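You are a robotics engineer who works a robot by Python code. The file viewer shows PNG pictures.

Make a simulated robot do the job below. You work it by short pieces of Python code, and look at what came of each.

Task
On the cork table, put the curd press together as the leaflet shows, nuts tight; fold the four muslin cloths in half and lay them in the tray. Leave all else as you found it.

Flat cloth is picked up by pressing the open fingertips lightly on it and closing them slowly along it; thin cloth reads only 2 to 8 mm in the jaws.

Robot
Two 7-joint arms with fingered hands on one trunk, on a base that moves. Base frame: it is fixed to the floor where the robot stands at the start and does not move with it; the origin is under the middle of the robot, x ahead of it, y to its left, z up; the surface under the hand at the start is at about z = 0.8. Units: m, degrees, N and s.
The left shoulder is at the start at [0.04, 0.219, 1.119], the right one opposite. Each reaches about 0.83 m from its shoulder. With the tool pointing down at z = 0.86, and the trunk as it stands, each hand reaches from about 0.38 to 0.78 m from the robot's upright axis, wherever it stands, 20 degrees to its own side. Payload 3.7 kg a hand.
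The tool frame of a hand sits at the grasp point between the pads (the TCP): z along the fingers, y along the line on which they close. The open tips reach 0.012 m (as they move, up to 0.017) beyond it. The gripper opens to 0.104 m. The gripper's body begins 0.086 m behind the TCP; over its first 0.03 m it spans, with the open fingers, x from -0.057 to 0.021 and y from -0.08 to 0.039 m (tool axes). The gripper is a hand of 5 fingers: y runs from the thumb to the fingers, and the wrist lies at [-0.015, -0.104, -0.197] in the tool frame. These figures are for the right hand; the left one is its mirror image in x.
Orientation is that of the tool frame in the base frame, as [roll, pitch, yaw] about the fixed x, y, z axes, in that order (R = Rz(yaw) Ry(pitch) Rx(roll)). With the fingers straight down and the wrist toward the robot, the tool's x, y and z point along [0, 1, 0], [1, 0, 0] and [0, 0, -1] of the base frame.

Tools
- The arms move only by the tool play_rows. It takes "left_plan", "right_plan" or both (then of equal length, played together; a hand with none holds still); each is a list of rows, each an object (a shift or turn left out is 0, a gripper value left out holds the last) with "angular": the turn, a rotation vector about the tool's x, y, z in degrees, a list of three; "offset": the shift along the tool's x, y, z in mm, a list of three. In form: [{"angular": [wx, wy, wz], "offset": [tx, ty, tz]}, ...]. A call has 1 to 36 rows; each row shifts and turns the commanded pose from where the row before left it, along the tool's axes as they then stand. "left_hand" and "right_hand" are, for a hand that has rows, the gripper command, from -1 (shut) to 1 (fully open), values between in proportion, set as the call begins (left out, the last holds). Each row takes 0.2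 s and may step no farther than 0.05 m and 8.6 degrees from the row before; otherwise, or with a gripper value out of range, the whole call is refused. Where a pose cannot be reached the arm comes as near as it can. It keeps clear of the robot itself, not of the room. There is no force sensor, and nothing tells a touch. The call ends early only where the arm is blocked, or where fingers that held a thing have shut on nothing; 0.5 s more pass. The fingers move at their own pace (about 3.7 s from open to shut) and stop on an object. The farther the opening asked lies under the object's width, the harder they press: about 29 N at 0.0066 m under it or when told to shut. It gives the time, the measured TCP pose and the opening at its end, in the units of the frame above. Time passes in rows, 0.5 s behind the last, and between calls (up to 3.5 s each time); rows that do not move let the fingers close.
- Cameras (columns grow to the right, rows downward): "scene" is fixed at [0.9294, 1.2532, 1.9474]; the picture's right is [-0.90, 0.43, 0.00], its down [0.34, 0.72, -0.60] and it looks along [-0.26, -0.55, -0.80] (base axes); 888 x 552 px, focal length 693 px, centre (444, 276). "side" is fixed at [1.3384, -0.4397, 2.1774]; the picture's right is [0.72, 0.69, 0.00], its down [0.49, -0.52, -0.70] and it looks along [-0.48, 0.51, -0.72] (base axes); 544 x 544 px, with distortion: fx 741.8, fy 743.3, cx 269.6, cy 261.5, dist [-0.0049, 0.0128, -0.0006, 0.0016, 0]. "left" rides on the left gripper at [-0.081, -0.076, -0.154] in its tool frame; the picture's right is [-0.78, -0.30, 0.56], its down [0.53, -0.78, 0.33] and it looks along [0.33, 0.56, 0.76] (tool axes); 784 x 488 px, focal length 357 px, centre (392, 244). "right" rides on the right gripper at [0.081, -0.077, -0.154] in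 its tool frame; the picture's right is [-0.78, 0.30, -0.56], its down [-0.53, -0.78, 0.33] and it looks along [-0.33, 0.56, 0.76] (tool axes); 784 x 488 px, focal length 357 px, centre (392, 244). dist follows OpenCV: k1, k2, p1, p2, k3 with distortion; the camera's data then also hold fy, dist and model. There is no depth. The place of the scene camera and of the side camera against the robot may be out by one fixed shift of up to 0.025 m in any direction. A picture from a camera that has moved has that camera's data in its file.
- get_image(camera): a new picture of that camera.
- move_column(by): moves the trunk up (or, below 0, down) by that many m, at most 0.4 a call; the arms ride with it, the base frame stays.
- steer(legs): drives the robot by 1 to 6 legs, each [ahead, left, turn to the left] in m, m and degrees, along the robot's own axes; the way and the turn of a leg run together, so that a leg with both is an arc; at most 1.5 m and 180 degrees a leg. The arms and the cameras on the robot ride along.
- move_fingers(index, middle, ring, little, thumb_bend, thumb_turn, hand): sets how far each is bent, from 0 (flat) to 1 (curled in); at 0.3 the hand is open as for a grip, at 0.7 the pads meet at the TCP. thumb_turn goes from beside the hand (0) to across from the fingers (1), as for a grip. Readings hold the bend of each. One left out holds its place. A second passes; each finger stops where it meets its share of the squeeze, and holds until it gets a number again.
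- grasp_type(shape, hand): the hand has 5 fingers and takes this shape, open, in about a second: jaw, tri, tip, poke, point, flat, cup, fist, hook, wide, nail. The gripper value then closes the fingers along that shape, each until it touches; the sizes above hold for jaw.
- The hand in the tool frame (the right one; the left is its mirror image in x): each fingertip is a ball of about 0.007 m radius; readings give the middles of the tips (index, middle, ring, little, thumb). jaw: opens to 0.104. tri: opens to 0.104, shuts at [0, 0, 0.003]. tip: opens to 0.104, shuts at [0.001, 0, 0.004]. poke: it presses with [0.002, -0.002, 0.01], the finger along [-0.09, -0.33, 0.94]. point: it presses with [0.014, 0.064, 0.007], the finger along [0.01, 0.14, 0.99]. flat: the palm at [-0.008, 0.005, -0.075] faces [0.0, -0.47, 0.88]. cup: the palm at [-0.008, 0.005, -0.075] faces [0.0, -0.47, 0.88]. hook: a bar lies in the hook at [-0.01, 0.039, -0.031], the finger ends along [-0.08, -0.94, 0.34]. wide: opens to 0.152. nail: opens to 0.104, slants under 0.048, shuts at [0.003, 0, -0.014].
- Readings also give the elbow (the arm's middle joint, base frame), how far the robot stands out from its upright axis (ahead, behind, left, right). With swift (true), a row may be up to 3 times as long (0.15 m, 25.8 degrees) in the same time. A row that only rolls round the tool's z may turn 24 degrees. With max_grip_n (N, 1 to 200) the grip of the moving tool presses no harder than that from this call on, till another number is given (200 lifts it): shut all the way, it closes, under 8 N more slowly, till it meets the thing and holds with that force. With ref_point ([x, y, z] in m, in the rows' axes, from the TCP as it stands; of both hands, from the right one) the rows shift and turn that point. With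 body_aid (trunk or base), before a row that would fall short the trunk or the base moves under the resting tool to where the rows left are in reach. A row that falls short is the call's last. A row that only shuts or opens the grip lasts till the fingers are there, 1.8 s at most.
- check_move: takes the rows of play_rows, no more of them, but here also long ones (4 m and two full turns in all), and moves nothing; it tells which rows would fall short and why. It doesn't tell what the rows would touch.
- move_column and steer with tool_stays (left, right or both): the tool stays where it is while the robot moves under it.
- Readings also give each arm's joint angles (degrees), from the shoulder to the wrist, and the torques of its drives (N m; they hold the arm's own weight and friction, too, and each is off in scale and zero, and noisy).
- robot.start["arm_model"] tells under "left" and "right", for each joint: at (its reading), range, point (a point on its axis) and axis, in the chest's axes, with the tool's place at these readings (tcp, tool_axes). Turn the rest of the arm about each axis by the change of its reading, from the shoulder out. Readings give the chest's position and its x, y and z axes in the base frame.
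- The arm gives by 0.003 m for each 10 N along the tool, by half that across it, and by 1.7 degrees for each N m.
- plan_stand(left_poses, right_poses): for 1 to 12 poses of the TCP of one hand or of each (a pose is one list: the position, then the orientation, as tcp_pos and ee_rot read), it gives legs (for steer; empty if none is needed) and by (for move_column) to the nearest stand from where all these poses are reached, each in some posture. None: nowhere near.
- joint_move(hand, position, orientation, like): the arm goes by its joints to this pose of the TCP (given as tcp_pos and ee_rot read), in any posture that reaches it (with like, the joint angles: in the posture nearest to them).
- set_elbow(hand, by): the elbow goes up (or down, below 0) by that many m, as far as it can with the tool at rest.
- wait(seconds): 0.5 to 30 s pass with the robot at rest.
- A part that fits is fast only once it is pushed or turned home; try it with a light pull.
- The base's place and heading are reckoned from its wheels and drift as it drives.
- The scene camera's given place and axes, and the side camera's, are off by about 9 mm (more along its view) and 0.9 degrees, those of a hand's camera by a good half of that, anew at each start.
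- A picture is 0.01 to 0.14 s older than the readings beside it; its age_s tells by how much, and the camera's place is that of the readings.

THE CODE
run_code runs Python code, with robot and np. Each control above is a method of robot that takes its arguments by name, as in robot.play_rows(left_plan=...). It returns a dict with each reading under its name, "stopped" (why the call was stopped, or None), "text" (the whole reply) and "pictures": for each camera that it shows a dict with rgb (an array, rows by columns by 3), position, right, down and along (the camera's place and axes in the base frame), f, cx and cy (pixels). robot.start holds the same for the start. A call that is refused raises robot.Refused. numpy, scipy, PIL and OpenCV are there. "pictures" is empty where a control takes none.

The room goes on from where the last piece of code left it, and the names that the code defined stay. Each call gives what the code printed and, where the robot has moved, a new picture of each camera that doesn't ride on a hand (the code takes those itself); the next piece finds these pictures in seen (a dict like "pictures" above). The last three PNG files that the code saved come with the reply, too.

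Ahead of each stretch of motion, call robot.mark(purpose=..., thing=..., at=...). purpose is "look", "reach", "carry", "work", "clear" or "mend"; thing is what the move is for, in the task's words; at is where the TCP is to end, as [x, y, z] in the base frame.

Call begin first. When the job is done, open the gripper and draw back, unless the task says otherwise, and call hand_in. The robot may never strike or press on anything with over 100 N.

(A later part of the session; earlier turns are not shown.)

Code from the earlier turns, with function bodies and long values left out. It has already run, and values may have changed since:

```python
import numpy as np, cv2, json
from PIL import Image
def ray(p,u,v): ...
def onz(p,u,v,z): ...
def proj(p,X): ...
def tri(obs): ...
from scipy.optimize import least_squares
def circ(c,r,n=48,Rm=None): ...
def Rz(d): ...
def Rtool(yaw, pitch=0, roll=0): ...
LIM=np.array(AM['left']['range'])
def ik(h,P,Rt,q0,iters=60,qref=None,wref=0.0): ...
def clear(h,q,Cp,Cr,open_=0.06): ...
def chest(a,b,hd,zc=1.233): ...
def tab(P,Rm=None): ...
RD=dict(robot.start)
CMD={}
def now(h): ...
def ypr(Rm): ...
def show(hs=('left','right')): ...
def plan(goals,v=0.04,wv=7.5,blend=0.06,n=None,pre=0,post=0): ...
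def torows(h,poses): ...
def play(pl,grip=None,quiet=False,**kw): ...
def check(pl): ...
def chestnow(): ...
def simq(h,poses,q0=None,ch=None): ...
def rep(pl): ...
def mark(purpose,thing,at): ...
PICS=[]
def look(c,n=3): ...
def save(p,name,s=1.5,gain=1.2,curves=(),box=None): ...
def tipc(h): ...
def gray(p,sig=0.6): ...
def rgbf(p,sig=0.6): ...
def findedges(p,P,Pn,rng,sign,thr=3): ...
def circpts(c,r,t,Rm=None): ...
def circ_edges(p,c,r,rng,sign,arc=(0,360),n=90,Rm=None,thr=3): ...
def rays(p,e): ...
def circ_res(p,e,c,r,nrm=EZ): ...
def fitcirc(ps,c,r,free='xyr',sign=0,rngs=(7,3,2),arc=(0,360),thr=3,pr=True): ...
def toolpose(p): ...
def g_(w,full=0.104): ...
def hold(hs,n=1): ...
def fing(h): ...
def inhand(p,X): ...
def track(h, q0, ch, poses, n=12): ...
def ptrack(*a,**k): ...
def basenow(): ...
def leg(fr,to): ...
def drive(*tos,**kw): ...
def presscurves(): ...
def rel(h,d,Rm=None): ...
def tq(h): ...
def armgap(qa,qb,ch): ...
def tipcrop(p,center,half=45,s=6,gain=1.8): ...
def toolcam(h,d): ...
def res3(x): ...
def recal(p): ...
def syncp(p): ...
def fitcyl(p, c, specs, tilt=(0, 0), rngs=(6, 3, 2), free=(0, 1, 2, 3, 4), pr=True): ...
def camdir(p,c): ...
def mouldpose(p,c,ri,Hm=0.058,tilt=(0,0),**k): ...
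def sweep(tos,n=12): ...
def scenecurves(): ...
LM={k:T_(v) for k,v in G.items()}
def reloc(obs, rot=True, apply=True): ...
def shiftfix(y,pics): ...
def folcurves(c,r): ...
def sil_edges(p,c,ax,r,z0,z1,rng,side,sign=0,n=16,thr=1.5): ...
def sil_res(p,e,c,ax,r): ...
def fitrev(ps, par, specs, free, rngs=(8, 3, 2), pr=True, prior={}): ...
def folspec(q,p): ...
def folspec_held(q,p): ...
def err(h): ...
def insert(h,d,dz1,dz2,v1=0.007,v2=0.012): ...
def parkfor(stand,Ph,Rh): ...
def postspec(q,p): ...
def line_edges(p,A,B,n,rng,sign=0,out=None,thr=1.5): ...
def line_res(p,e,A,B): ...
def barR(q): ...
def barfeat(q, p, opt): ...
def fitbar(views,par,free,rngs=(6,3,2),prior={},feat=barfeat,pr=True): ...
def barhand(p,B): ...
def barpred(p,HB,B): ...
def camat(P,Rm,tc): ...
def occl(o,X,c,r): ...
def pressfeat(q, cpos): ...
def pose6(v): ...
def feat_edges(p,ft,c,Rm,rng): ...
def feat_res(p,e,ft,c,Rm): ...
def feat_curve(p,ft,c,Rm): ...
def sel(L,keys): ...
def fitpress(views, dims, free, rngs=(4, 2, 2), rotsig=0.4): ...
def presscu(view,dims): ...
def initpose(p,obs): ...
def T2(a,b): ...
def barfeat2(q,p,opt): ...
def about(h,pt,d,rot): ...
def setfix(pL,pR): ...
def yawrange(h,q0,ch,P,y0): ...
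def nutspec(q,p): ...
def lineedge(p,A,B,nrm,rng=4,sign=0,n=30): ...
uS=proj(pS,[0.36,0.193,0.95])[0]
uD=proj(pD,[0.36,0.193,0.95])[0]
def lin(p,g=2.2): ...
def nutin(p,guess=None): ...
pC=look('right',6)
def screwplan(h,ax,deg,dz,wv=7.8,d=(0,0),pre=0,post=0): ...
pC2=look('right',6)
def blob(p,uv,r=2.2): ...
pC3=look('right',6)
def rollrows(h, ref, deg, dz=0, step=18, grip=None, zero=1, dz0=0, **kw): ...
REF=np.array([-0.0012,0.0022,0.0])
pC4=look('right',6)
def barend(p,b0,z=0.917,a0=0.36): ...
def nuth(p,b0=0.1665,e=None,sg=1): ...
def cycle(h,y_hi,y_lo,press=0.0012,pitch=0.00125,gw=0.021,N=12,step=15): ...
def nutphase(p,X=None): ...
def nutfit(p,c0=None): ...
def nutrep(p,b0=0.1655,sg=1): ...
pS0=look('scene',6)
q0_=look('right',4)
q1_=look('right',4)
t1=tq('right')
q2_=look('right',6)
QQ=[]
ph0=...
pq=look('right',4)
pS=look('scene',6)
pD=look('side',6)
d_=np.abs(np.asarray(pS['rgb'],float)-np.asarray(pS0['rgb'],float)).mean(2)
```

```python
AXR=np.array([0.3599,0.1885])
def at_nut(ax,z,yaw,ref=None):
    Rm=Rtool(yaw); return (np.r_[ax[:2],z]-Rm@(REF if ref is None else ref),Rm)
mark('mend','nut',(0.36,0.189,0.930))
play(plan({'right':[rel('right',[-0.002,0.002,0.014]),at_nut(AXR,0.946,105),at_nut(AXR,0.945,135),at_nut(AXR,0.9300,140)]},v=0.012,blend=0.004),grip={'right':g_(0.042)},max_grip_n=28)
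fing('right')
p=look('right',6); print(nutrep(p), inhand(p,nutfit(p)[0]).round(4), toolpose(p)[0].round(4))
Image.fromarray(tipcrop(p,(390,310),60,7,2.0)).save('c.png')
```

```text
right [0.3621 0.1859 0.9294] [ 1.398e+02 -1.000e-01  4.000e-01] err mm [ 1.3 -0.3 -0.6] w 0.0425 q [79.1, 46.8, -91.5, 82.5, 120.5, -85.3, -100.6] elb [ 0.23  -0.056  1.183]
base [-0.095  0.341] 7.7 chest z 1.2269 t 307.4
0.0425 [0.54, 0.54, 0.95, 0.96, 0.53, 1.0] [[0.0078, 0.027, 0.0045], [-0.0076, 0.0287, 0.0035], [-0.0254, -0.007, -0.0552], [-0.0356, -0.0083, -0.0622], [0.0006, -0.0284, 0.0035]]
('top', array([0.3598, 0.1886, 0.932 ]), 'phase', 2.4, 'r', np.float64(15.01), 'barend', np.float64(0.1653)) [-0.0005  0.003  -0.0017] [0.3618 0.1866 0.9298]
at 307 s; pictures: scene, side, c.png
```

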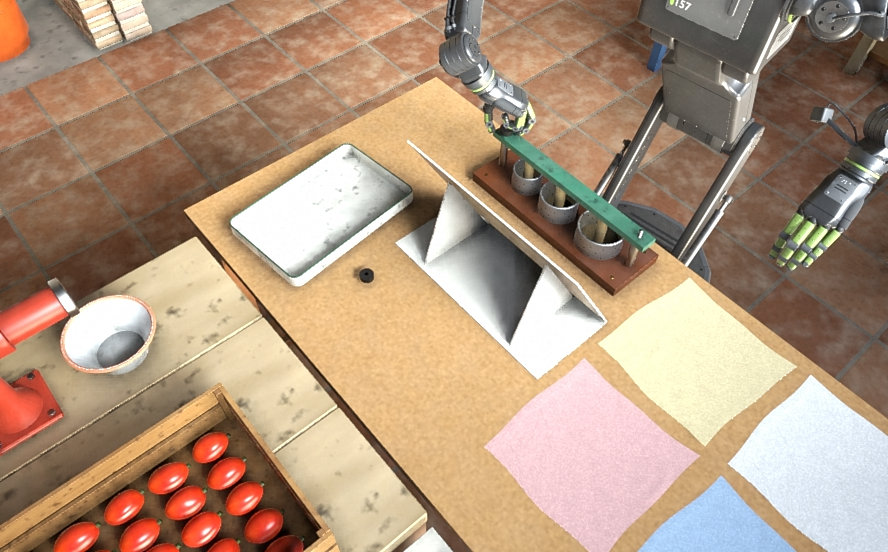

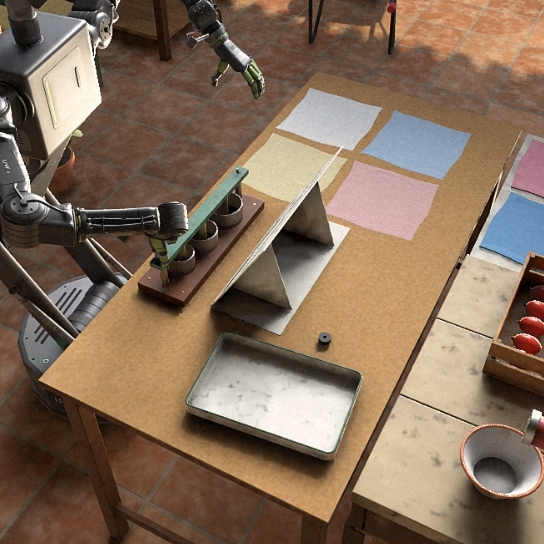

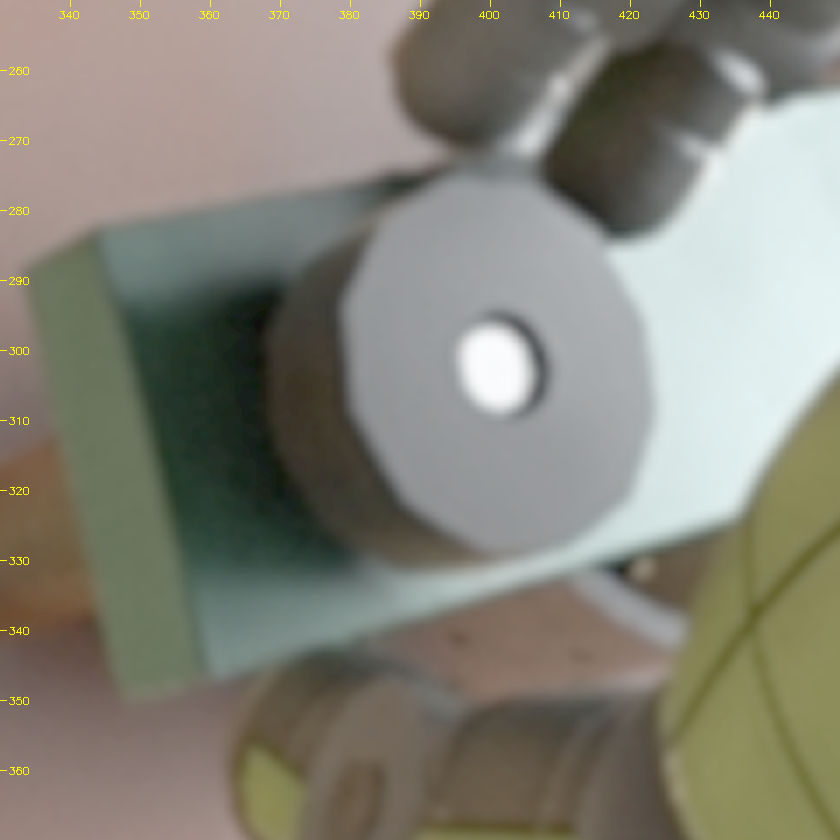

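```python
views=[q0_,q1_,q2_,p]
def f(y,ret=False):
    zb,bend,an,af,yaw=y; r=[]
    for q,sh,E in data:
        for nm,e in E.items():
            o=q['position']+sh; X=np.array([o+d*(zb/1000-o[2])/d[2] for d in e]); X=(X-[0.36,0.1885,0])@Rz(yaw)*1000
            r.append(X[:,1]-bend if nm=='end' else X[:,0]-(an if nm=='near' else af))
    return np.concatenate(r)
data=[];N0=np.array([0.3599,0.1885,0.9320]);cu=[]
for q in views:
    c,_,_=nutfit(q); X=onz(q,*proj(q,c)[0],N0[2]); sh=N0-X
    E={}
    for nm,A,B,nr in [('end',(0.346,0.1653,0.917),(0.372,0.1653,0.917),(0,1,0)),('near',(0.341,0.167,0.917),(0.341,0.178,0.917),(1,0,0))]:
        e=lineedge(q,np.array(A)-sh,np.array(B)-sh,nr,3); E[nm]=[ray(q,u,v)[1] for u,v in e]
        X=np.array([onz(q,u,v,0.917) for u,v in e])+sh; print(q['id'],nm,np.median(X[:,1 if nm=='end' else 0]).round(4),end=' | ')
    print(); data.append((q,sh,E))
s_=least_squares(f,[917,-23,-19,16,0],loss='cauchy',f_scale=0.2); print('bar top z, end, near',s_.x.round(2),'nut top - bar top mm',(932-s_.x[0]).round(2))
for q in views:
    c,_,_=nutfit(q); X=onz(q,*proj(q,c)[0],N0[2]); az=np.degrees(np.arctan2(*(q['position']-X)[1::-1]))
    xb=fitcirc(q,X-[0,0,0.012],0.0147,free='z',rngs=(3,2),arc=(az-30,az+30),thr=1,pr=False); print('nut height',((X[2]-xb[2])*1000).round(2))
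```

```text
114 end 0.1653 | 114 near 0.3417 | 
115 end 0.1653 | 115 near 0.3412 | 
116 end 0.1652 | 116 near 0.341 | 
122 end 0.1652 | 122 near 0.3411 | 
bar top z, end, near [ 9.1573e+02 -2.2570e+01 -1.8740e+01  1.5890e+01 -4.3000e-01] nut top - bar top mm 16.27
nut height 11.57
nut height 11.41
nut height 11.26
nut height 11.32
at 307 s; pictures: none, as the robot has not moved
```

```python
def edges_rel(q,zn,zb=0.917,brng=(0.17,0.178),near=0.3425,far=0.3778):
    c,_,_=nutfit(q); X=onz(q,*proj(q,c)[0],zn); sh=np.array([0.36,0.1885,zn])-X; o=[]
    for a_ in (near,far):
        e=lineedge(q,np.array([a_,brng[0],zb])-sh,np.array([a_,brng[1],zb])-sh,(1,0,0),3)
        Y=np.array([onz(q,u,v,zb) for u,v in e])+sh if len(e) else np.zeros((1,3)); o.append((np.median(Y[:,0]).round(4),Y[:,0].std().round(4)))
    print(q['id'],'cam da',(q['position'][0]-0.36).round(3),o)
edges_rel(pC,0.9383); edges_rel(pC2,0.938,brng=(0.17,0.21)); edges_rel(pC3,0.9377,brng=(0.225,0.25)); edges_rel(pC4,0.9377)
l1=PICS[76]; l2=PICS[78]
Image.fromarray(np.vstack([np.hstack([tipcrop(l1,(313,97),20,16,1.3),tipcrop(l1,(374,192),20,16,1.3)]),np.hstack([tipcrop(l2,(96,30),20,16,1.5),tipcrop(l1,(283,43),26,640/52,1.5)])])).save('c.png')
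save(pq,'r.png',6,1.6,box=(320,250,440,390))
```

```text
86 cam da 0.009 [(np.float64(0.3432), np.float64(0.0)), (np.float64(0.3784), np.float64(0.0006))]
88 cam da -0.119 [(np.float64(0.3432), np.float64(0.0002)), (np.float64(0.3781), np.float64(0.0011))]
91 cam da -0.04 [(np.float64(0.3413), np.float64(0.0007)), (np.float64(0.3789), np.float64(0.0001))]
94 cam da 0.011 [(np.float64(0.3429), np.float64(0.0)), (np.float64(0.3774), np.float64(0.0007))]
at 307 s; pictures: c.png, r.png
```

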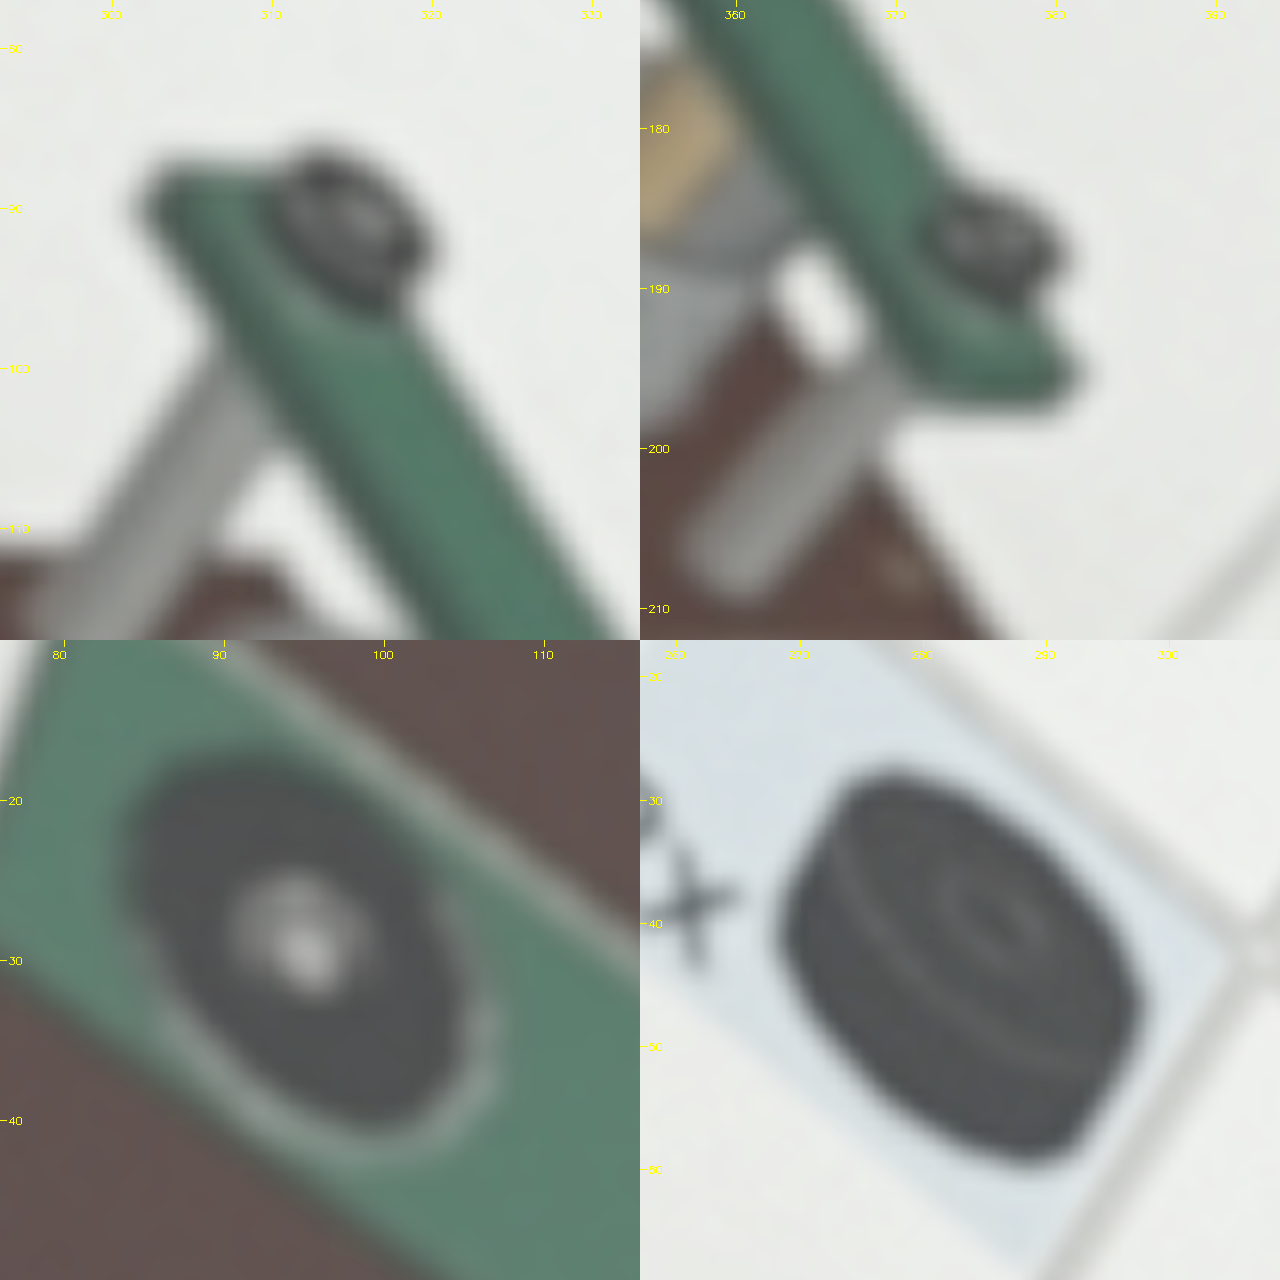

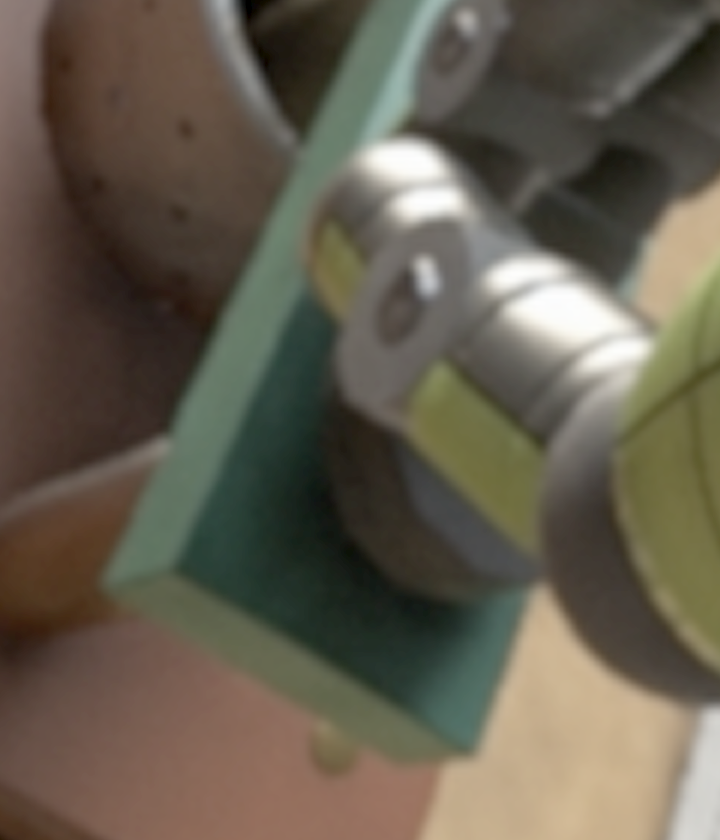

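```python
def firm(h,ph0,steps=(-24,-18),gw=0.017):
    out=[]
    for i,s in enumerate(steps):
        rollrows(h,REF,s,step=8,zero=2 if i==0 else 0,grip=g_(gw) if i==0 else None,max_grip_n=28); q_=look(h,5); out.append(q_); c,ph,r=nutfit(q_)
        dph=(ph0-ph+5)%30-5; ph0=ph; ft=np.array(RD[h+'_fingertips'])
        print('yaw',ypr(now(h)[1]).round(1),'err',err(h).round(1),'w',RD[h+'_grip_width'],'phase',ph,'nut turned',round(dph,1),ft[[0,1,4]].round(4).tolist())
        if RD[h+'_grip_width']<0.017: break
    return out,ph0
syncp(p)
mark('work','nut',(0.36,0.189,0.9298))
QQ,ph0=firm('right',2.4)
Image.fromarray(np.hstack([tipcrop(q_,(390,310),55,6,2.0) for q_ in QQ])).save('c.png')
```

```text
yaw [ 1.165e+02 -1.000e-01  4.000e-01] err [-2.5 -1.2 -0.7] w 0.0202 phase 1.6 nut turned 0.8 [[0.0096, 0.0151, 0.0033], [-0.007, 0.0191, 0.0048], [-0.0042, -0.0178, 0.0019]]
yaw [98.4 -0.5  0. ] err [ 0.6  0.5 -0.3] w 0.0198 phase 0.6 nut turned 1.0 [[0.0091, 0.0159, 0.0043], [-0.0089, 0.0182, 0.0044], [-0.0049, -0.0187, 0.0021]]
at 311 s; pictures: scene, side, c.png
```

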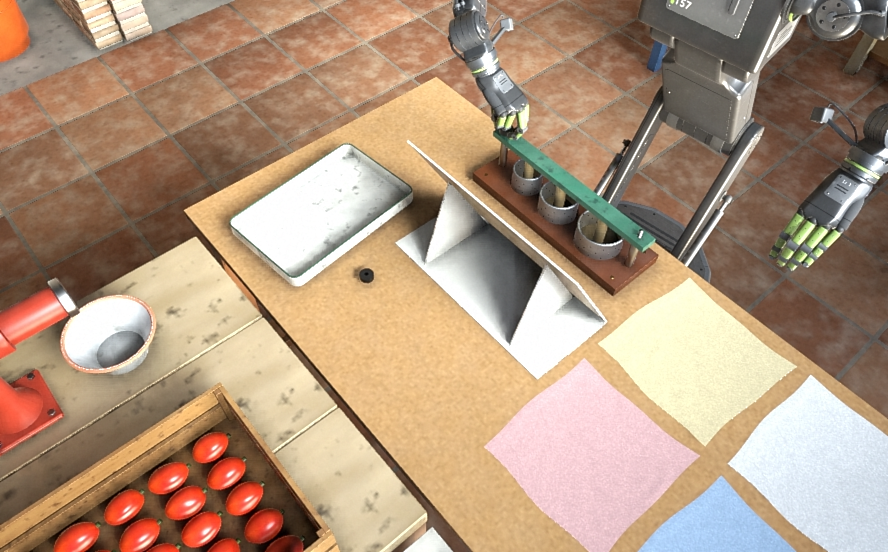

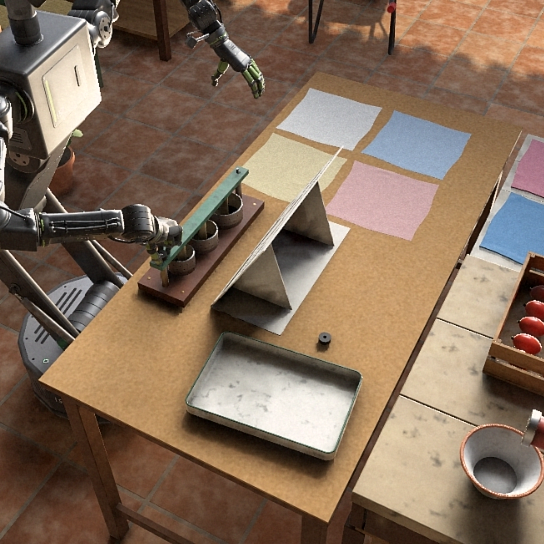

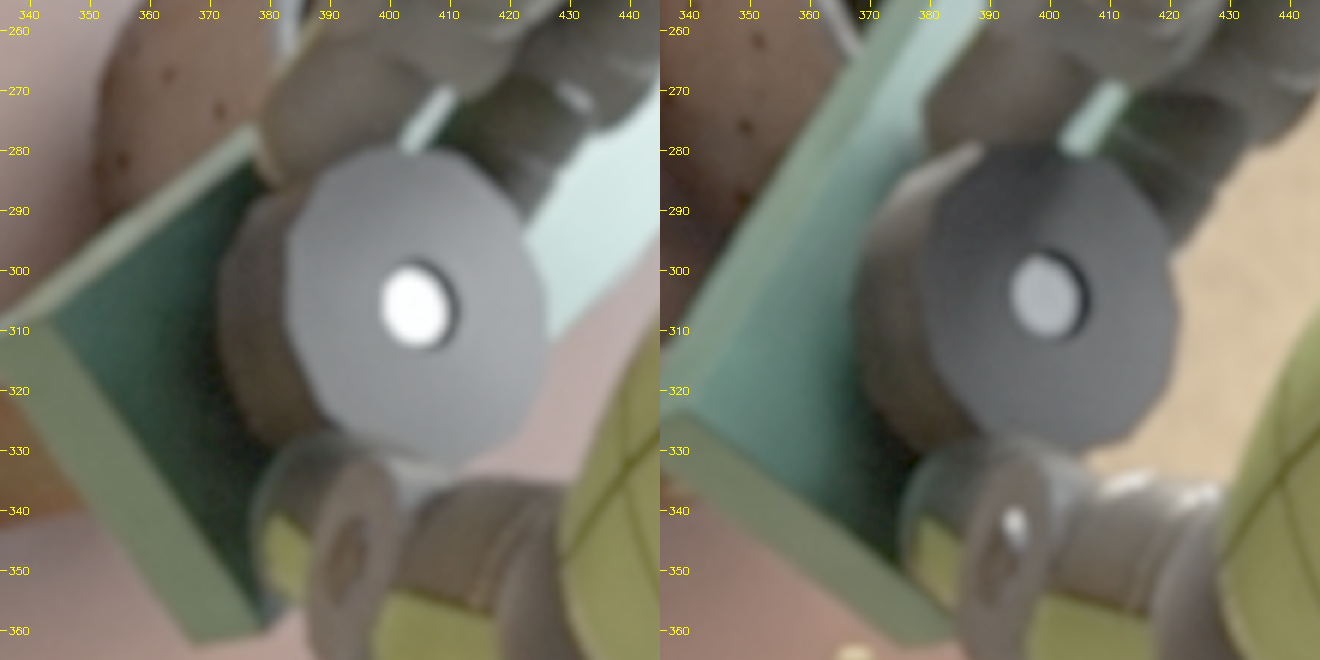

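```python
import itertools,time
N2=LM['nut2']; q0=np.array(RD['right_joint angles']); zc=RD['chest position'][2]
res=[]; t_=time.time()
for a_,b_,hd,yw in itertools.product((0.0,0.05,0.10,0.13),(0.2,0.28,0.36),(8,25,40,55),(60,80,100)):
    ch=chest(a_,b_,hd,zc); P=np.array([N2[0],N2[1],0.8125]); Cp,Cr=ch
    q=q0.copy()
    for Pk,Rk in [(Cp+Cr@np.array([0.5,-0.2,-0.25]),Rtool(yw)),(P+[0,0,0.1],Rtool(yw)),(P,Rtool(yw))]:
        q,e=ik('right',Cr.T@(Pk-Cp),Cr.T@Rk,q,60)
    if e<0.001:
        mg=np.minimum(q-LIM[:,0],LIM[:,1]-q).min(); res.append((np.hypot(a_+0.095,b_-0.341).round(3),a_,b_,hd,yw,round(clear('right',q,Cp,Cr,0.035),3),round(mg),q.round().tolist()))
print(time.time()-t_)
for r in sorted(res):
    if r[5]>0.03 and r[7][3]>30: print(r)
print({k:RD[k] for k in RD if 'stands' in k or 'out' in k})
```

```text
1.896791696548462
(np.float64(0.113), 0.0, 0.28, 55, 60, np.float64(0.037), 0, [59.0, 75.0, -103.0, 45.0, 164.0, -34.0, -77.0])
(np.float64(0.146), 0.05, 0.36, 40, 60, np.float64(0.041), 18, [62.0, 69.0, -98.0, 53.0, 146.0, -35.0, -70.0])
(np.float64(0.146), 0.05, 0.36, 40, 80, np.float64(0.032), 14, [60.0, 59.0, -92.0, 31.0, 150.0, -58.0, -94.0])
(np.float64(0.157), 0.05, 0.28, 40, 60, np.float64(0.048), 34, [63.0, 62.0, -94.0, 55.0, 130.0, -31.0, -53.0])
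(np.float64(0.157), 0.05, 0.28, 40, 80, np.float64(0.056), 24, [62.0, 54.0, -88.0, 36.0, 140.0, -52.0, -83.0])
(np.float64(0.157), 0.05, 0.28, 55, 60, np.float64(0.048), 1, [71.0, 84.0, -118.0, 66.0, 163.0, -22.0, -75.0])
(np.float64(0.157), 0.05, 0.28, 55, 80, np.float64(0.061), 0, [57.0, 79.0, -101.0, 52.0, 164.0, -43.0, -94.0])
(np.float64(0.157), 0.05, 0.28, 55, 100, np.float64(0.042), 0, [56.0, 68.0, -101.0, 31.0, 164.0, -66.0, -110.0])
(np.float64(0.17), 0.0, 0.2, 55, 60, np.float64(0.048), 20, [60.0, 68.0, -95.0, 46.0, 144.0, -31.0, -60.0])
(np.float64(0.196), 0.1, 0.36, 25, 60, np.float64(0.048), 42, [65.0, 54.0, -92.0, 57.0, 122.0, -35.0, -54.0])
(np.float64(0.196), 0.1, 0.36, 25, 80, np.float64(0.052), 34, [63.0, 46.0, -85.0, 39.0, 130.0, -55.0, -83.0])
(np.float64(0.196), 0.1, 0.36, 40, 60, np.float64(0.048), 22, [67.0, 77.0, -106.0, 71.0, 142.0, -24.0, -64.0])
(np.float64(0.196), 0.1, 0.36, 40, 80, np.float64(0.064), 14, [63.0, 72.0, -100.0, 58.0, 150.0, -44.0, -89.0])
(np.float64(0.196), 0.1, 0.36, 40, 100, np.float64(0.05), 19, [59.0, 64.0, -91.0, 41.0, 145.0, -65.0, -106.0])
(np.float64(0.196), 0.1, 0.36, 55, 60, np.float64(0.048), 2, [104.0, 102.0, -145.0, 77.0, 146.0, -24.0, -72.0])
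(np.float64(0.202), 0.05, 0.2, 40, 60, np.float64(0.048), 47, [65.0, 53.0, -92.0, 52.0, 117.0, -31.0, -39.0])
(np.float64(0.202), 0.05, 0.2, 40, 80, np.float64(0.065), 30, [63.0, 45.0, -85.0, 32.0, 132.0, -50.0, -76.0])
(np.float64(0.202), 0.05, 0.2, 55, 60, np.float64(0.048), 30, [64.0, 77.0, -103.0, 67.0, 134.0, -20.0, -46.0])
(np.float64(0.202), 0.05, 0.2, 55, 80, np.float64(0.065), 10, [63.0, 72.0, -102.0, 53.0, 154.0, -38.0, -82.0])
(np.float64(0.202), 0.05, 0.2, 55, 100, np.float64(0.064), 11, [59.0, 62.0, -94.0, 32.0, 153.0, -62.0, -101.0])
(np.float64(0.204), 0.1, 0.28, 25, 60, np.float64(0.048), 52, [67.0, 46.0, -93.0, 57.0, 112.0, -33.0, -40.0])
(np.float64(0.204), 0.1, 0.28, 25, 80, np.float64(0.065), 38, [65.0, 39.0, -85.0, 40.0, 125.0, -51.0, -75.0])
(np.float64(0.204), 0.1, 0.28, 40, 60, np.float64(0.048), 45, [67.0, 70.0, -102.0, 73.0, 119.0, -22.0, -39.0])
(np.float64(0.204), 0.1, 0.28, 40, 80, np.float64(0.065), 27, [63.0, 66.0, -95.0, 61.0, 137.0, -39.0, -75.0])
(np.float64(0.204), 0.1, 0.28, 40, 100, np.float64(0.076), 26, [61.0, 58.0, -88.0, 44.0, 138.0, -60.0, -96.0])
(np.float64(0.204), 0.1, 0.28, 55, 60, np.float64(0.047), 17, [82.0, 91.0, -127.0, 82.0, 147.0, -14.0, -62.0])
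(np.float64(0.204), 0.1, 0.28, 55, 100, np.float64(0.08), 0, [67.0, 80.0, -114.0, 58.0, 164.0, -51.0, -108.0])
(np.float64(0.226), 0.13, 0.36, 8, 60, np.float64(0.048), 42, [67.0, 29.0, -88.0, 44.0, 114.0, -42.0, -55.0])
(np.float64(0.226), 0.13, 0.36, 25, 60, np.float64(0.048), 46, [66.0, 59.0, -96.0, 68.0, 118.0, -30.0, -47.0])
(np.float64(0.226), 0.13, 0.36, 25, 80, np.float64(0.065), 35, [63.0, 54.0, -88.0, 55.0, 129.0, -48.0, -77.0])
(np.float64(0.226), 0.13, 0.36, 25, 100, np.float64(0.051), 33, [64.0, 44.0, -85.0, 35.0, 130.0, -69.0, -100.0])
(np.float64(0.226), 0.13, 0.36, 40, 60, np.float64(0.047), 27, [70.0, 81.0, -111.0, 80.0, 137.0, -19.0, -59.0])
(np.float64(0.226), 0.13, 0.36, 40, 80, np.float64(0.065), 14, [66.0, 77.0, -105.0, 69.0, 150.0, -38.0, -87.0])
(np.float64(0.226), 0.13, 0.36, 40, 100, np.float64(0.072), 18, [60.0, 71.0, -95.0, 56.0, 146.0, -57.0, -103.0])
(np.float64(0.226), 0.13, 0.36, 55, 60, np.float64(0.048), 7, [100.0, 107.0, -140.0, 85.0, 135.0, -21.0, -64.0])
(np.float64(0.226), 0.13, 0.36, 55, 80, np.float64(0.065), 0, [106.0, 102.0, -147.0, 75.0, 151.0, -38.0, -93.0])
(np.float64(0.233), 0.13, 0.28, 8, 60, np.float64(0.048), 39, [67.0, 20.0, -89.0, 41.0, 108.0, -40.0, -46.0])
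(np.float64(0.233), 0.13, 0.28, 25, 60, np.float64(0.048), 50, [68.0, 51.0, -97.0, 68.0, 105.0, -28.0, -30.0])
(np.float64(0.233), 0.13, 0.28, 25, 80, np.float64(0.065), 42, [65.0, 46.0, -88.0, 55.0, 122.0, -45.0, -67.0])
(np.float64(0.233), 0.13, 0.28, 25, 100, np.float64(0.073), 33, [65.0, 36.0, -85.0, 35.0, 127.0, -65.0, -93.0])
(np.float64(0.233), 0.13, 0.28, 40, 60, np.float64(0.047), 41, [69.0, 73.0, -106.0, 82.0, 109.0, -18.0, -27.0])
(np.float64(0.233), 0.13, 0.28, 40, 80, np.float64(0.065), 29, [64.0, 70.0, -98.0, 71.0, 135.0, -34.0, -71.0])
(np.float64(0.233), 0.13, 0.28, 40, 100, np.float64(0.08), 27, [61.0, 64.0, -91.0, 58.0, 137.0, -53.0, -91.0])
(np.float64(0.233), 0.13, 0.28, 55, 60, np.float64(0.047), 21, [81.0, 94.0, -126.0, 90.0, 130.0, -10.0, -46.0])
(np.float64(0.233), 0.13, 0.28, 55, 80, np.float64(0.065), 6, [90.0, 91.0, -136.0, 80.0, 158.0, -27.0, -89.0])
(np.float64(0.233), 0.13, 0.28, 55, 100, np.float64(0.08), 2, [74.0, 85.0, -120.0, 69.0, 162.0, -45.0, -106.0])
(np.float64(0.241), 0.1, 0.2, 25, 60, np.float64(0.048), 50, [68.0, 35.0, -93.0, 52.0, 104.0, -33.0, -30.0])
(np.float64(0.241), 0.1, 0.2, 25, 80, np.float64(0.065), 30, [66.0, 28.0, -85.0, 32.0, 121.0, -50.0, -70.0])
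(np.float64(0.241), 0.1, 0.2, 40, 60, np.float64(0.048), 46, [69.0, 61.0, -101.0, 71.0, 102.0, -22.0, -19.0])
(np.float64(0.241), 0.1, 0.2, 40, 80, np.float64(0.065), 37, [64.0, 57.0, -92.0, 59.0, 127.0, -38.0, -63.0])
(np.float64(0.241), 0.1, 0.2, 40, 100, np.float64(0.08), 32, [63.0, 49.0, -86.0, 41.0, 132.0, -58.0, -88.0])
(np.float64(0.241), 0.1, 0.2, 55, 60, np.float64(0.048), 37, [69.0, 83.0, -110.0, 82.0, 110.0, -13.0, -21.0])
(np.float64(0.241), 0.1, 0.2, 55, 80, np.float64(0.065), 14, [69.0, 79.0, -110.0, 72.0, 150.0, -28.0, -76.0])
(np.float64(0.241), 0.1, 0.2, 55, 100, np.float64(0.08), 12, [63.0, 74.0, -102.0, 59.0, 152.0, -47.0, -95.0])
(np.float64(0.266), 0.13, 0.2, 25, 60, np.float64(0.048), 50, [69.0, 40.0, -97.0, 64.0, 96.0, -28.0, -18.0])
(np.float64(0.266), 0.13, 0.2, 25, 80, np.float64(0.065), 48, [66.0, 35.0, -88.0, 50.0, 116.0, -43.0, -59.0])
(np.float64(0.266), 0.13, 0.2, 40, 60, np.float64(0.048), 41, [71.0, 64.0, -106.0, 80.0, 89.0, -20.0, -3.0])
(np.float64(0.266), 0.13, 0.2, 40, 80, np.float64(0.065), 42, [65.0, 61.0, -95.0, 69.0, 122.0, -32.0, -56.0])
(np.float64(0.266), 0.13, 0.2, 40, 100, np.float64(0.08), 34, [63.0, 55.0, -88.0, 56.0, 130.0, -51.0, -82.0])
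(np.float64(0.266), 0.13, 0.2, 55, 60, np.float64(0.048), 35, [70.0, 85.0, -112.0, 90.0, 84.0, -11.0, 4.0])
(np.float64(0.266), 0.13, 0.2, 55, 80, np.float64(0.065), 20, [72.0, 83.0, -114.0, 81.0, 144.0, -22.0, -70.0])
(np.float64(0.266), 0.13, 0.2, 55, 100, np.float64(0.08), 13, [66.0, 78.0, -106.0, 69.0, 151.0, -41.0, -93.0])
{'stands out': [0.5, 0.29, 0.59, 0.55], "right joints allow a turn about the tool's z of": [190.0, -140.0], "left joints allow a turn about the tool's z of": [0.0, -30.0]}
at 311 s; pictures: none, as the robot has not moved
```

```python
ST2=(0.07,0.30,38); Yn=62
Hov=np.array([0.745,0.135,0.965])
Pp,Rp=parkfor(ST2,Hov,Rtool(Yn)); print(Pp.round(3),ypr(Rp).round())
pl=plan({'right':[rel('right',[0,0,0.04]),((0.38,0.10,0.985),Rtool(75)),(Pp,Rp)]},pre=1,blend=0.03); rep(pl)
qp=simq('right',pl['right'])[-1][0]
ptrack('right',qp,chest(*ST2,zc),[((0.776,0.225,0.92),Rtool(Yn)),((0.776,0.235,0.8125),Rtool(Yn)),((0.77,0.22,0.95),Rtool(Yn)),((0.72,0.2,1.12),Rtool(Yn+10))])
keep=RD['right_joint angles']; RD['right_joint angles']=list(qp); o=sweep([ST2]); RD['right_joint angles']=keep
```

```text
[ 0.405 -0.141  0.965] [32. -0.  0.]
right 13 rows; max ik err 0.0 min leaflet clr 0.139 q end [ 79.  90. -92.  81. 118. -48. -45.] elbow end [ 0.04 -0.18  1.22] min margin 42
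every row is in reach
right fingertips at the last pose, as now bent (base frame): [[0.436, -0.018, 0.961], [0.451, -0.028, 0.961], [0.448, -0.055, 1.031], [0.456, -0.064, 1.035], [0.422, -0.052, 0.963]]
    q [ 76.  74. -94.  72. 115. -41. -39.] err 0.0 margin 47 j 5 clr 0.012 elb [ 0.5  -0.02  1.2 ]
    q [ 61.  64. -92.  60. 127. -32. -54.] err 0.0 margin 37 j 5 clr 0.008 elb [0.52 0.02 1.15]
    q [ 81.  77. -94.  76. 112. -45. -36.] err 0.0 margin 38 j 5 clr 0.004 elb [ 0.49 -0.04  1.21]
    q [ 98.  84. -83.  85. 109. -74. -33.] err 0.0 margin 41 j 6 clr 0.042 elb [ 0.47 -0.07  1.24]
sweep: leaflet clr 0.091 leg clr 0.195 max a 0.07
at 311 s; pictures: scene, side
```

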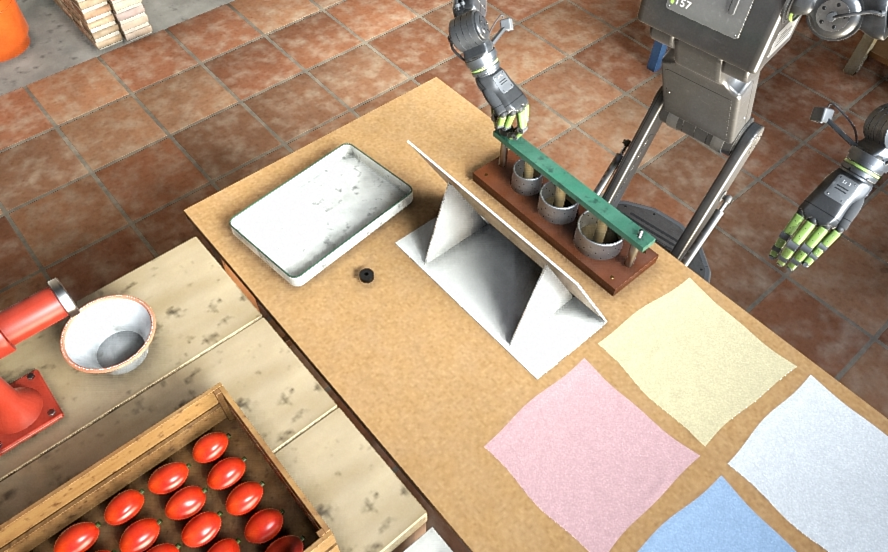

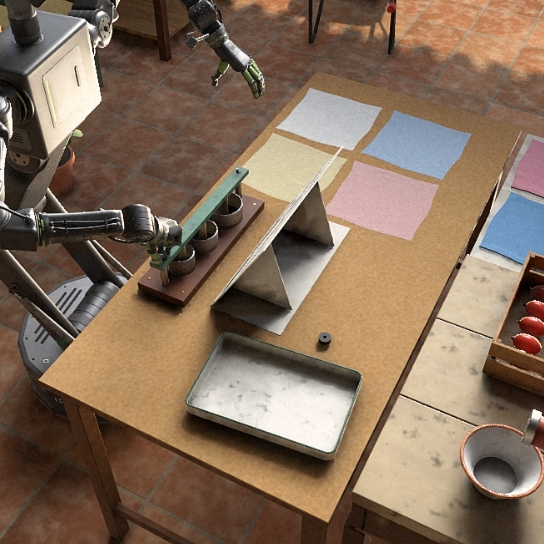

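```python
for ST2,Yn in [((0.10,0.30,38),85),((0.10,0.28,40),90),((0.09,0.29,40),80)]:
    Hov=np.array([0.765,0.15,0.955])
    Pp,Rp=parkfor(ST2,Hov,Rtool(Yn)); print(ST2,Yn,Pp.round(3),ypr(Rp).round())
    pl=plan({'right':[rel('right',[0,0,0.04]),((0.38,0.10,0.985),Rtool(80)),(Pp,Rp)]},pre=1,blend=0.03)
    qp=simq('right',pl['right'])[-1][0]
    ptrack('right',qp,chest(*ST2,zc),[((0.776,0.235,0.865),Rtool(Yn)),((0.776,0.235,0.8125),Rtool(Yn)),((0.776,0.22,0.9),Rtool(Yn)),((0.76,0.15,1.0),Rtool(Yn))])
```

```text
(0.1, 0.3, 38) 85 [ 0.404 -0.123  0.955] [55. -0.  0.]
    q [ 69.  68. -93.  63. 132. -49. -74.] err 0.0 margin 32 j 5 clr 0.049 elb [0.54 0.   1.18]
    q [ 61.  63. -91.  55. 138. -47. -82.] err 0.0 margin 26 j 5 clr 0.051 elb [0.55 0.02 1.15]
    q [ 73.  72. -92.  66. 130. -53. -71.] err 0.0 margin 27 j 5 clr 0.048 elb [ 0.54 -0.02  1.19]
    q [ 83.  85. -88.  74. 124. -67. -67.] err 0.0 margin 35 j 5 clr 0.051 elb [ 0.5  -0.07  1.22]
(0.1, 0.28, 40) 90 [ 0.398 -0.123  0.955] [58. -0.  0.]
    q [ 69.  68. -92.  61. 133. -52. -78.] err 0.0 margin 31 j 5 clr 0.058 elb [ 0.55 -0.    1.18]
    q [ 61.  62. -91.  53. 139. -50. -86.] err 0.0 margin 25 j 5 clr 0.06 elb [0.56 0.02 1.15]
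    q [ 73.  72. -92.  65. 131. -55. -75.] err 0.0 margin 26 j 5 clr 0.058 elb [ 0.55 -0.02  1.19]
    q [ 83.  85. -88.  74. 125. -69. -70.] err 0.0 margin 34 j 5 clr 0.061 elb [ 0.51 -0.08  1.22]
(0.09, 0.29, 40) 80 [ 0.401 -0.137  0.955] [48. -0.  0.]
    q [ 69.  70. -94.  64. 132. -45. -69.] err 0.0 margin 32 j 5 clr 0.04 elb [ 0.54 -0.    1.18]
    q [ 61.  65. -92.  57. 138. -42. -77.] err 0.0 margin 26 j 5 clr 0.043 elb [0.54 0.02 1.15]
    q [ 73.  74. -93.  68. 129. -49. -66.] err 0.0 margin 27 j 5 clr 0.038 elb [ 0.53 -0.02  1.2 ]
    q [ 83.  88. -89.  76. 123. -63. -61.] err 0.0 margin 36 j 5 clr 0.041 elb [ 0.49 -0.08  1.23]
at 311 s; pictures: none, as the robot has not moved
```

```python
ST2=(0.10,0.29,39); Yn=86
Hov=np.array([0.765,0.15,0.955]); Pp,Rp=parkfor(ST2,Hov,Rtool(Yn))
pl=plan({'right':[rel('right',[0,0,0.04]),((0.375,0.10,0.98),Rtool(85)),(Pp,Rp)]},pre=2,blend=0.03)
mark('clear','nut',Pp)
play(pl,grip={'right':g_(0.048)},max_grip_n=12)
o=sweep([ST2])
if o[:,2].min()>0.04:
    mark('reach','nut',Hov); drive(ST2)
pR=look('right',5); syncp(pR)
save(pR,'r.png',1.5,curves=[circ(N2,0.015),np.array([LM['st1'],LM['ltop']])])
```

```text
right [ 0.4011 -0.1242  0.9557] [54.9  0.3 -0.1] err mm [ 0.2 -1.   0.7] w 0.0486 q [69.7, 84.0, -82.0, 71.8, 128.1, -62.1, -72.6] elb [ 0.067 -0.174  1.214]
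base [-0.095  0.341] 7.7 chest z 1.2295 t 315.2
sweep: leaflet clr 0.102 leg clr 0.172 max a 0.1
legs [[0.1607, -0.1261, 31.25]]
left [0.1441 0.8348 1.0185] [34.7  0.1  0. ] err mm [0. 0. 0.] w 0.1235 q [8.4, 114.0, -27.7, 126.8, 72.5, -29.4, 41.9] elb [-0.201  0.709  1.352]
right [0.762  0.156  0.9548] [86.7 -0.1 -0.1] err mm [0. 0. 0.] w 0.0486 q [69.8, 83.9, -81.9, 71.8, 127.6, -62.1, -72.3] elb [ 0.505 -0.063  1.214]
base [0.091 0.288] 39.7 chest z 1.2294 t 317.6
at 318 s; pictures: scene, side, r.png
```

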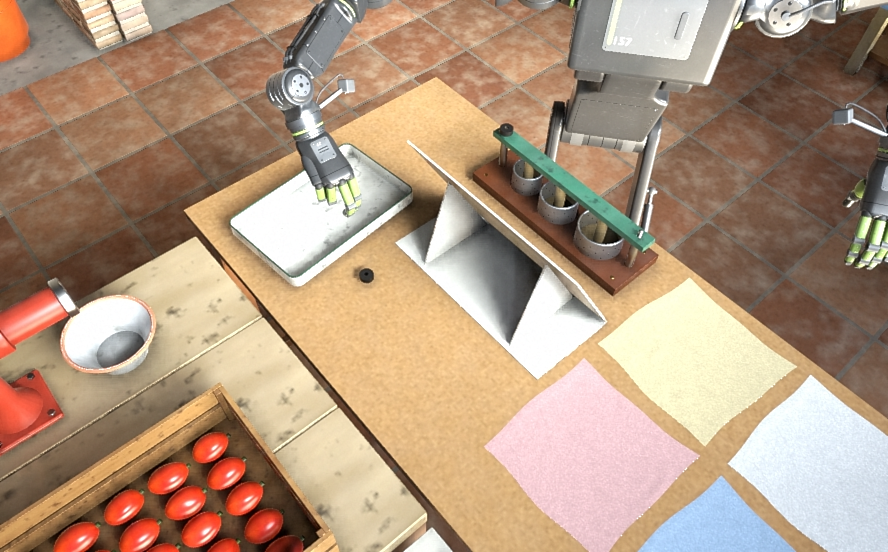

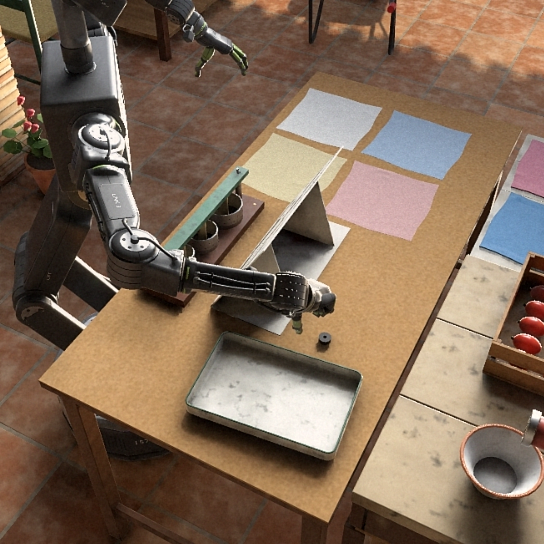

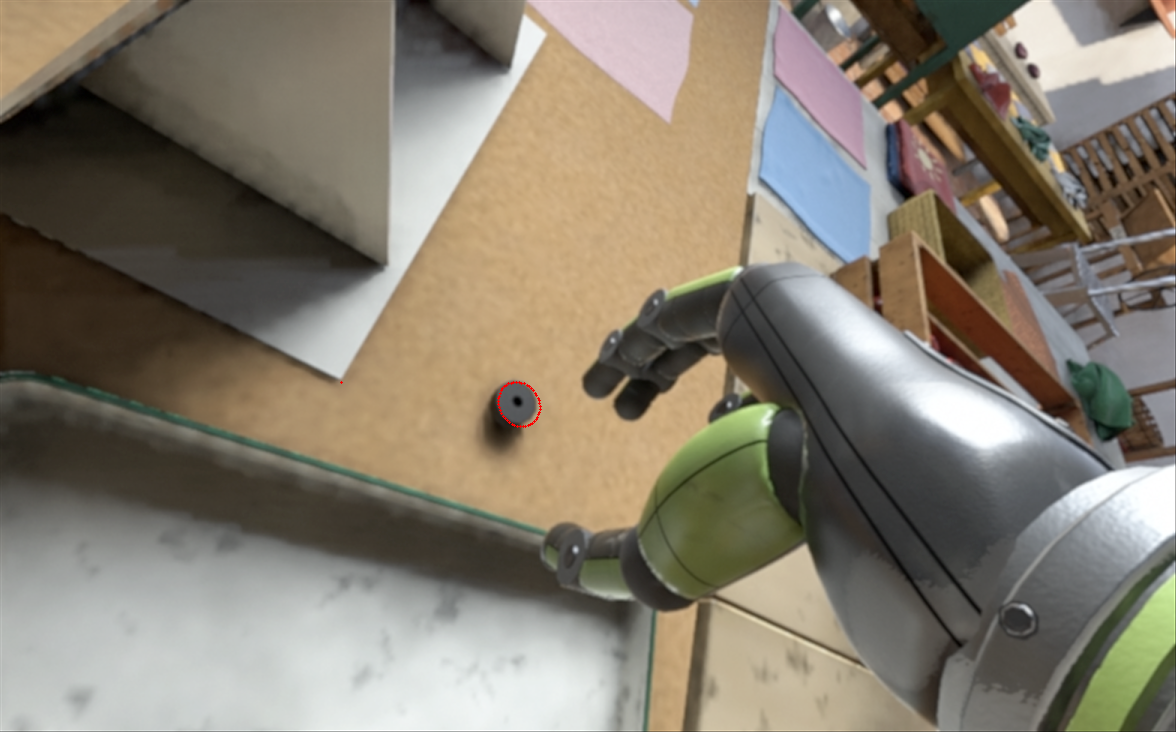

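```python
x=fitcirc(pR,onz(pR,345,267.7,0.8144),0.0037,free='xy',rngs=(3,2),sign=1,thr=0.5); pR0=pR; x0=x.copy()
Rg=Rtool(Yn); Pg=np.r_[x[:2],0.8127]-Rg@np.array([-0.001,0.001,0])
pl=plan({'right':[(Pg+[0,-0.006,0.07],Rg),(Pg+[0,0,0.03],Rg),(Pg,Rg)]},v=0.03,blend=0.03); rep(pl)
mark('reach','nut',Pg); play(pl)
pR=look('right',5); syncp(pR)
c,ph,r=nutfit(pR); x1=fitcirc(pR,c,0.0037,free='xy',rngs=(3,2),sign=1,thr=0.5)
print(c.round(4),r,inhand(pR,c).round(4),tri([(pR0,*proj(pR0,x0[:3])[0]),(pR,*proj(pR,x1[:3])[0])]))
Image.fromarray(np.hstack([tipcrop(pR0,(343,272),30,12,2.5),tipcrop(pR,(390,305),60,6,2.2)])).save('c.png')
```

```text
fit [0.7738 0.2367 0.8144 0.0037] n 90 inl 52 med 0.31
right 8 rows; max ik err 0.0002 min leaflet clr 0.049 q end [ 57.  64. -84.  56. 133. -48. -80.] elbow end [0.55 0.02 1.15] min margin 31
every row is in reach
right fingertips at the last pose, as now bent (base frame): [[0.666, 0.456, 0.809], [0.684, 0.46, 0.809], [0.707, 0.426, 0.869], [0.718, 0.427, 0.875], [0.688, 0.396, 0.81]]
right [0.7719 0.2346 0.8127] [85.9 -0.2  0.1] err mm [-0.9 -1.1  0. ] w 0.0486 q [57.2, 64.3, -84.3, 56.0, 134.0, -47.9, -80.8] elb [0.544 0.017 1.147]
base [0.091 0.288] 39.7 chest z 1.2291 t 319.6
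  fit [0.7728 0.2376 0.8145 0.0037] n 90 inl 90 med 0.1
[0.7725 0.2372 0.8145] 14.4 [-0.0005  0.002  -0.0017] (array([0.77555906, 0.23961712, 0.80965675]), [0.0003, 0.0003])
at 320 s; pictures: scene, side, c.png
```

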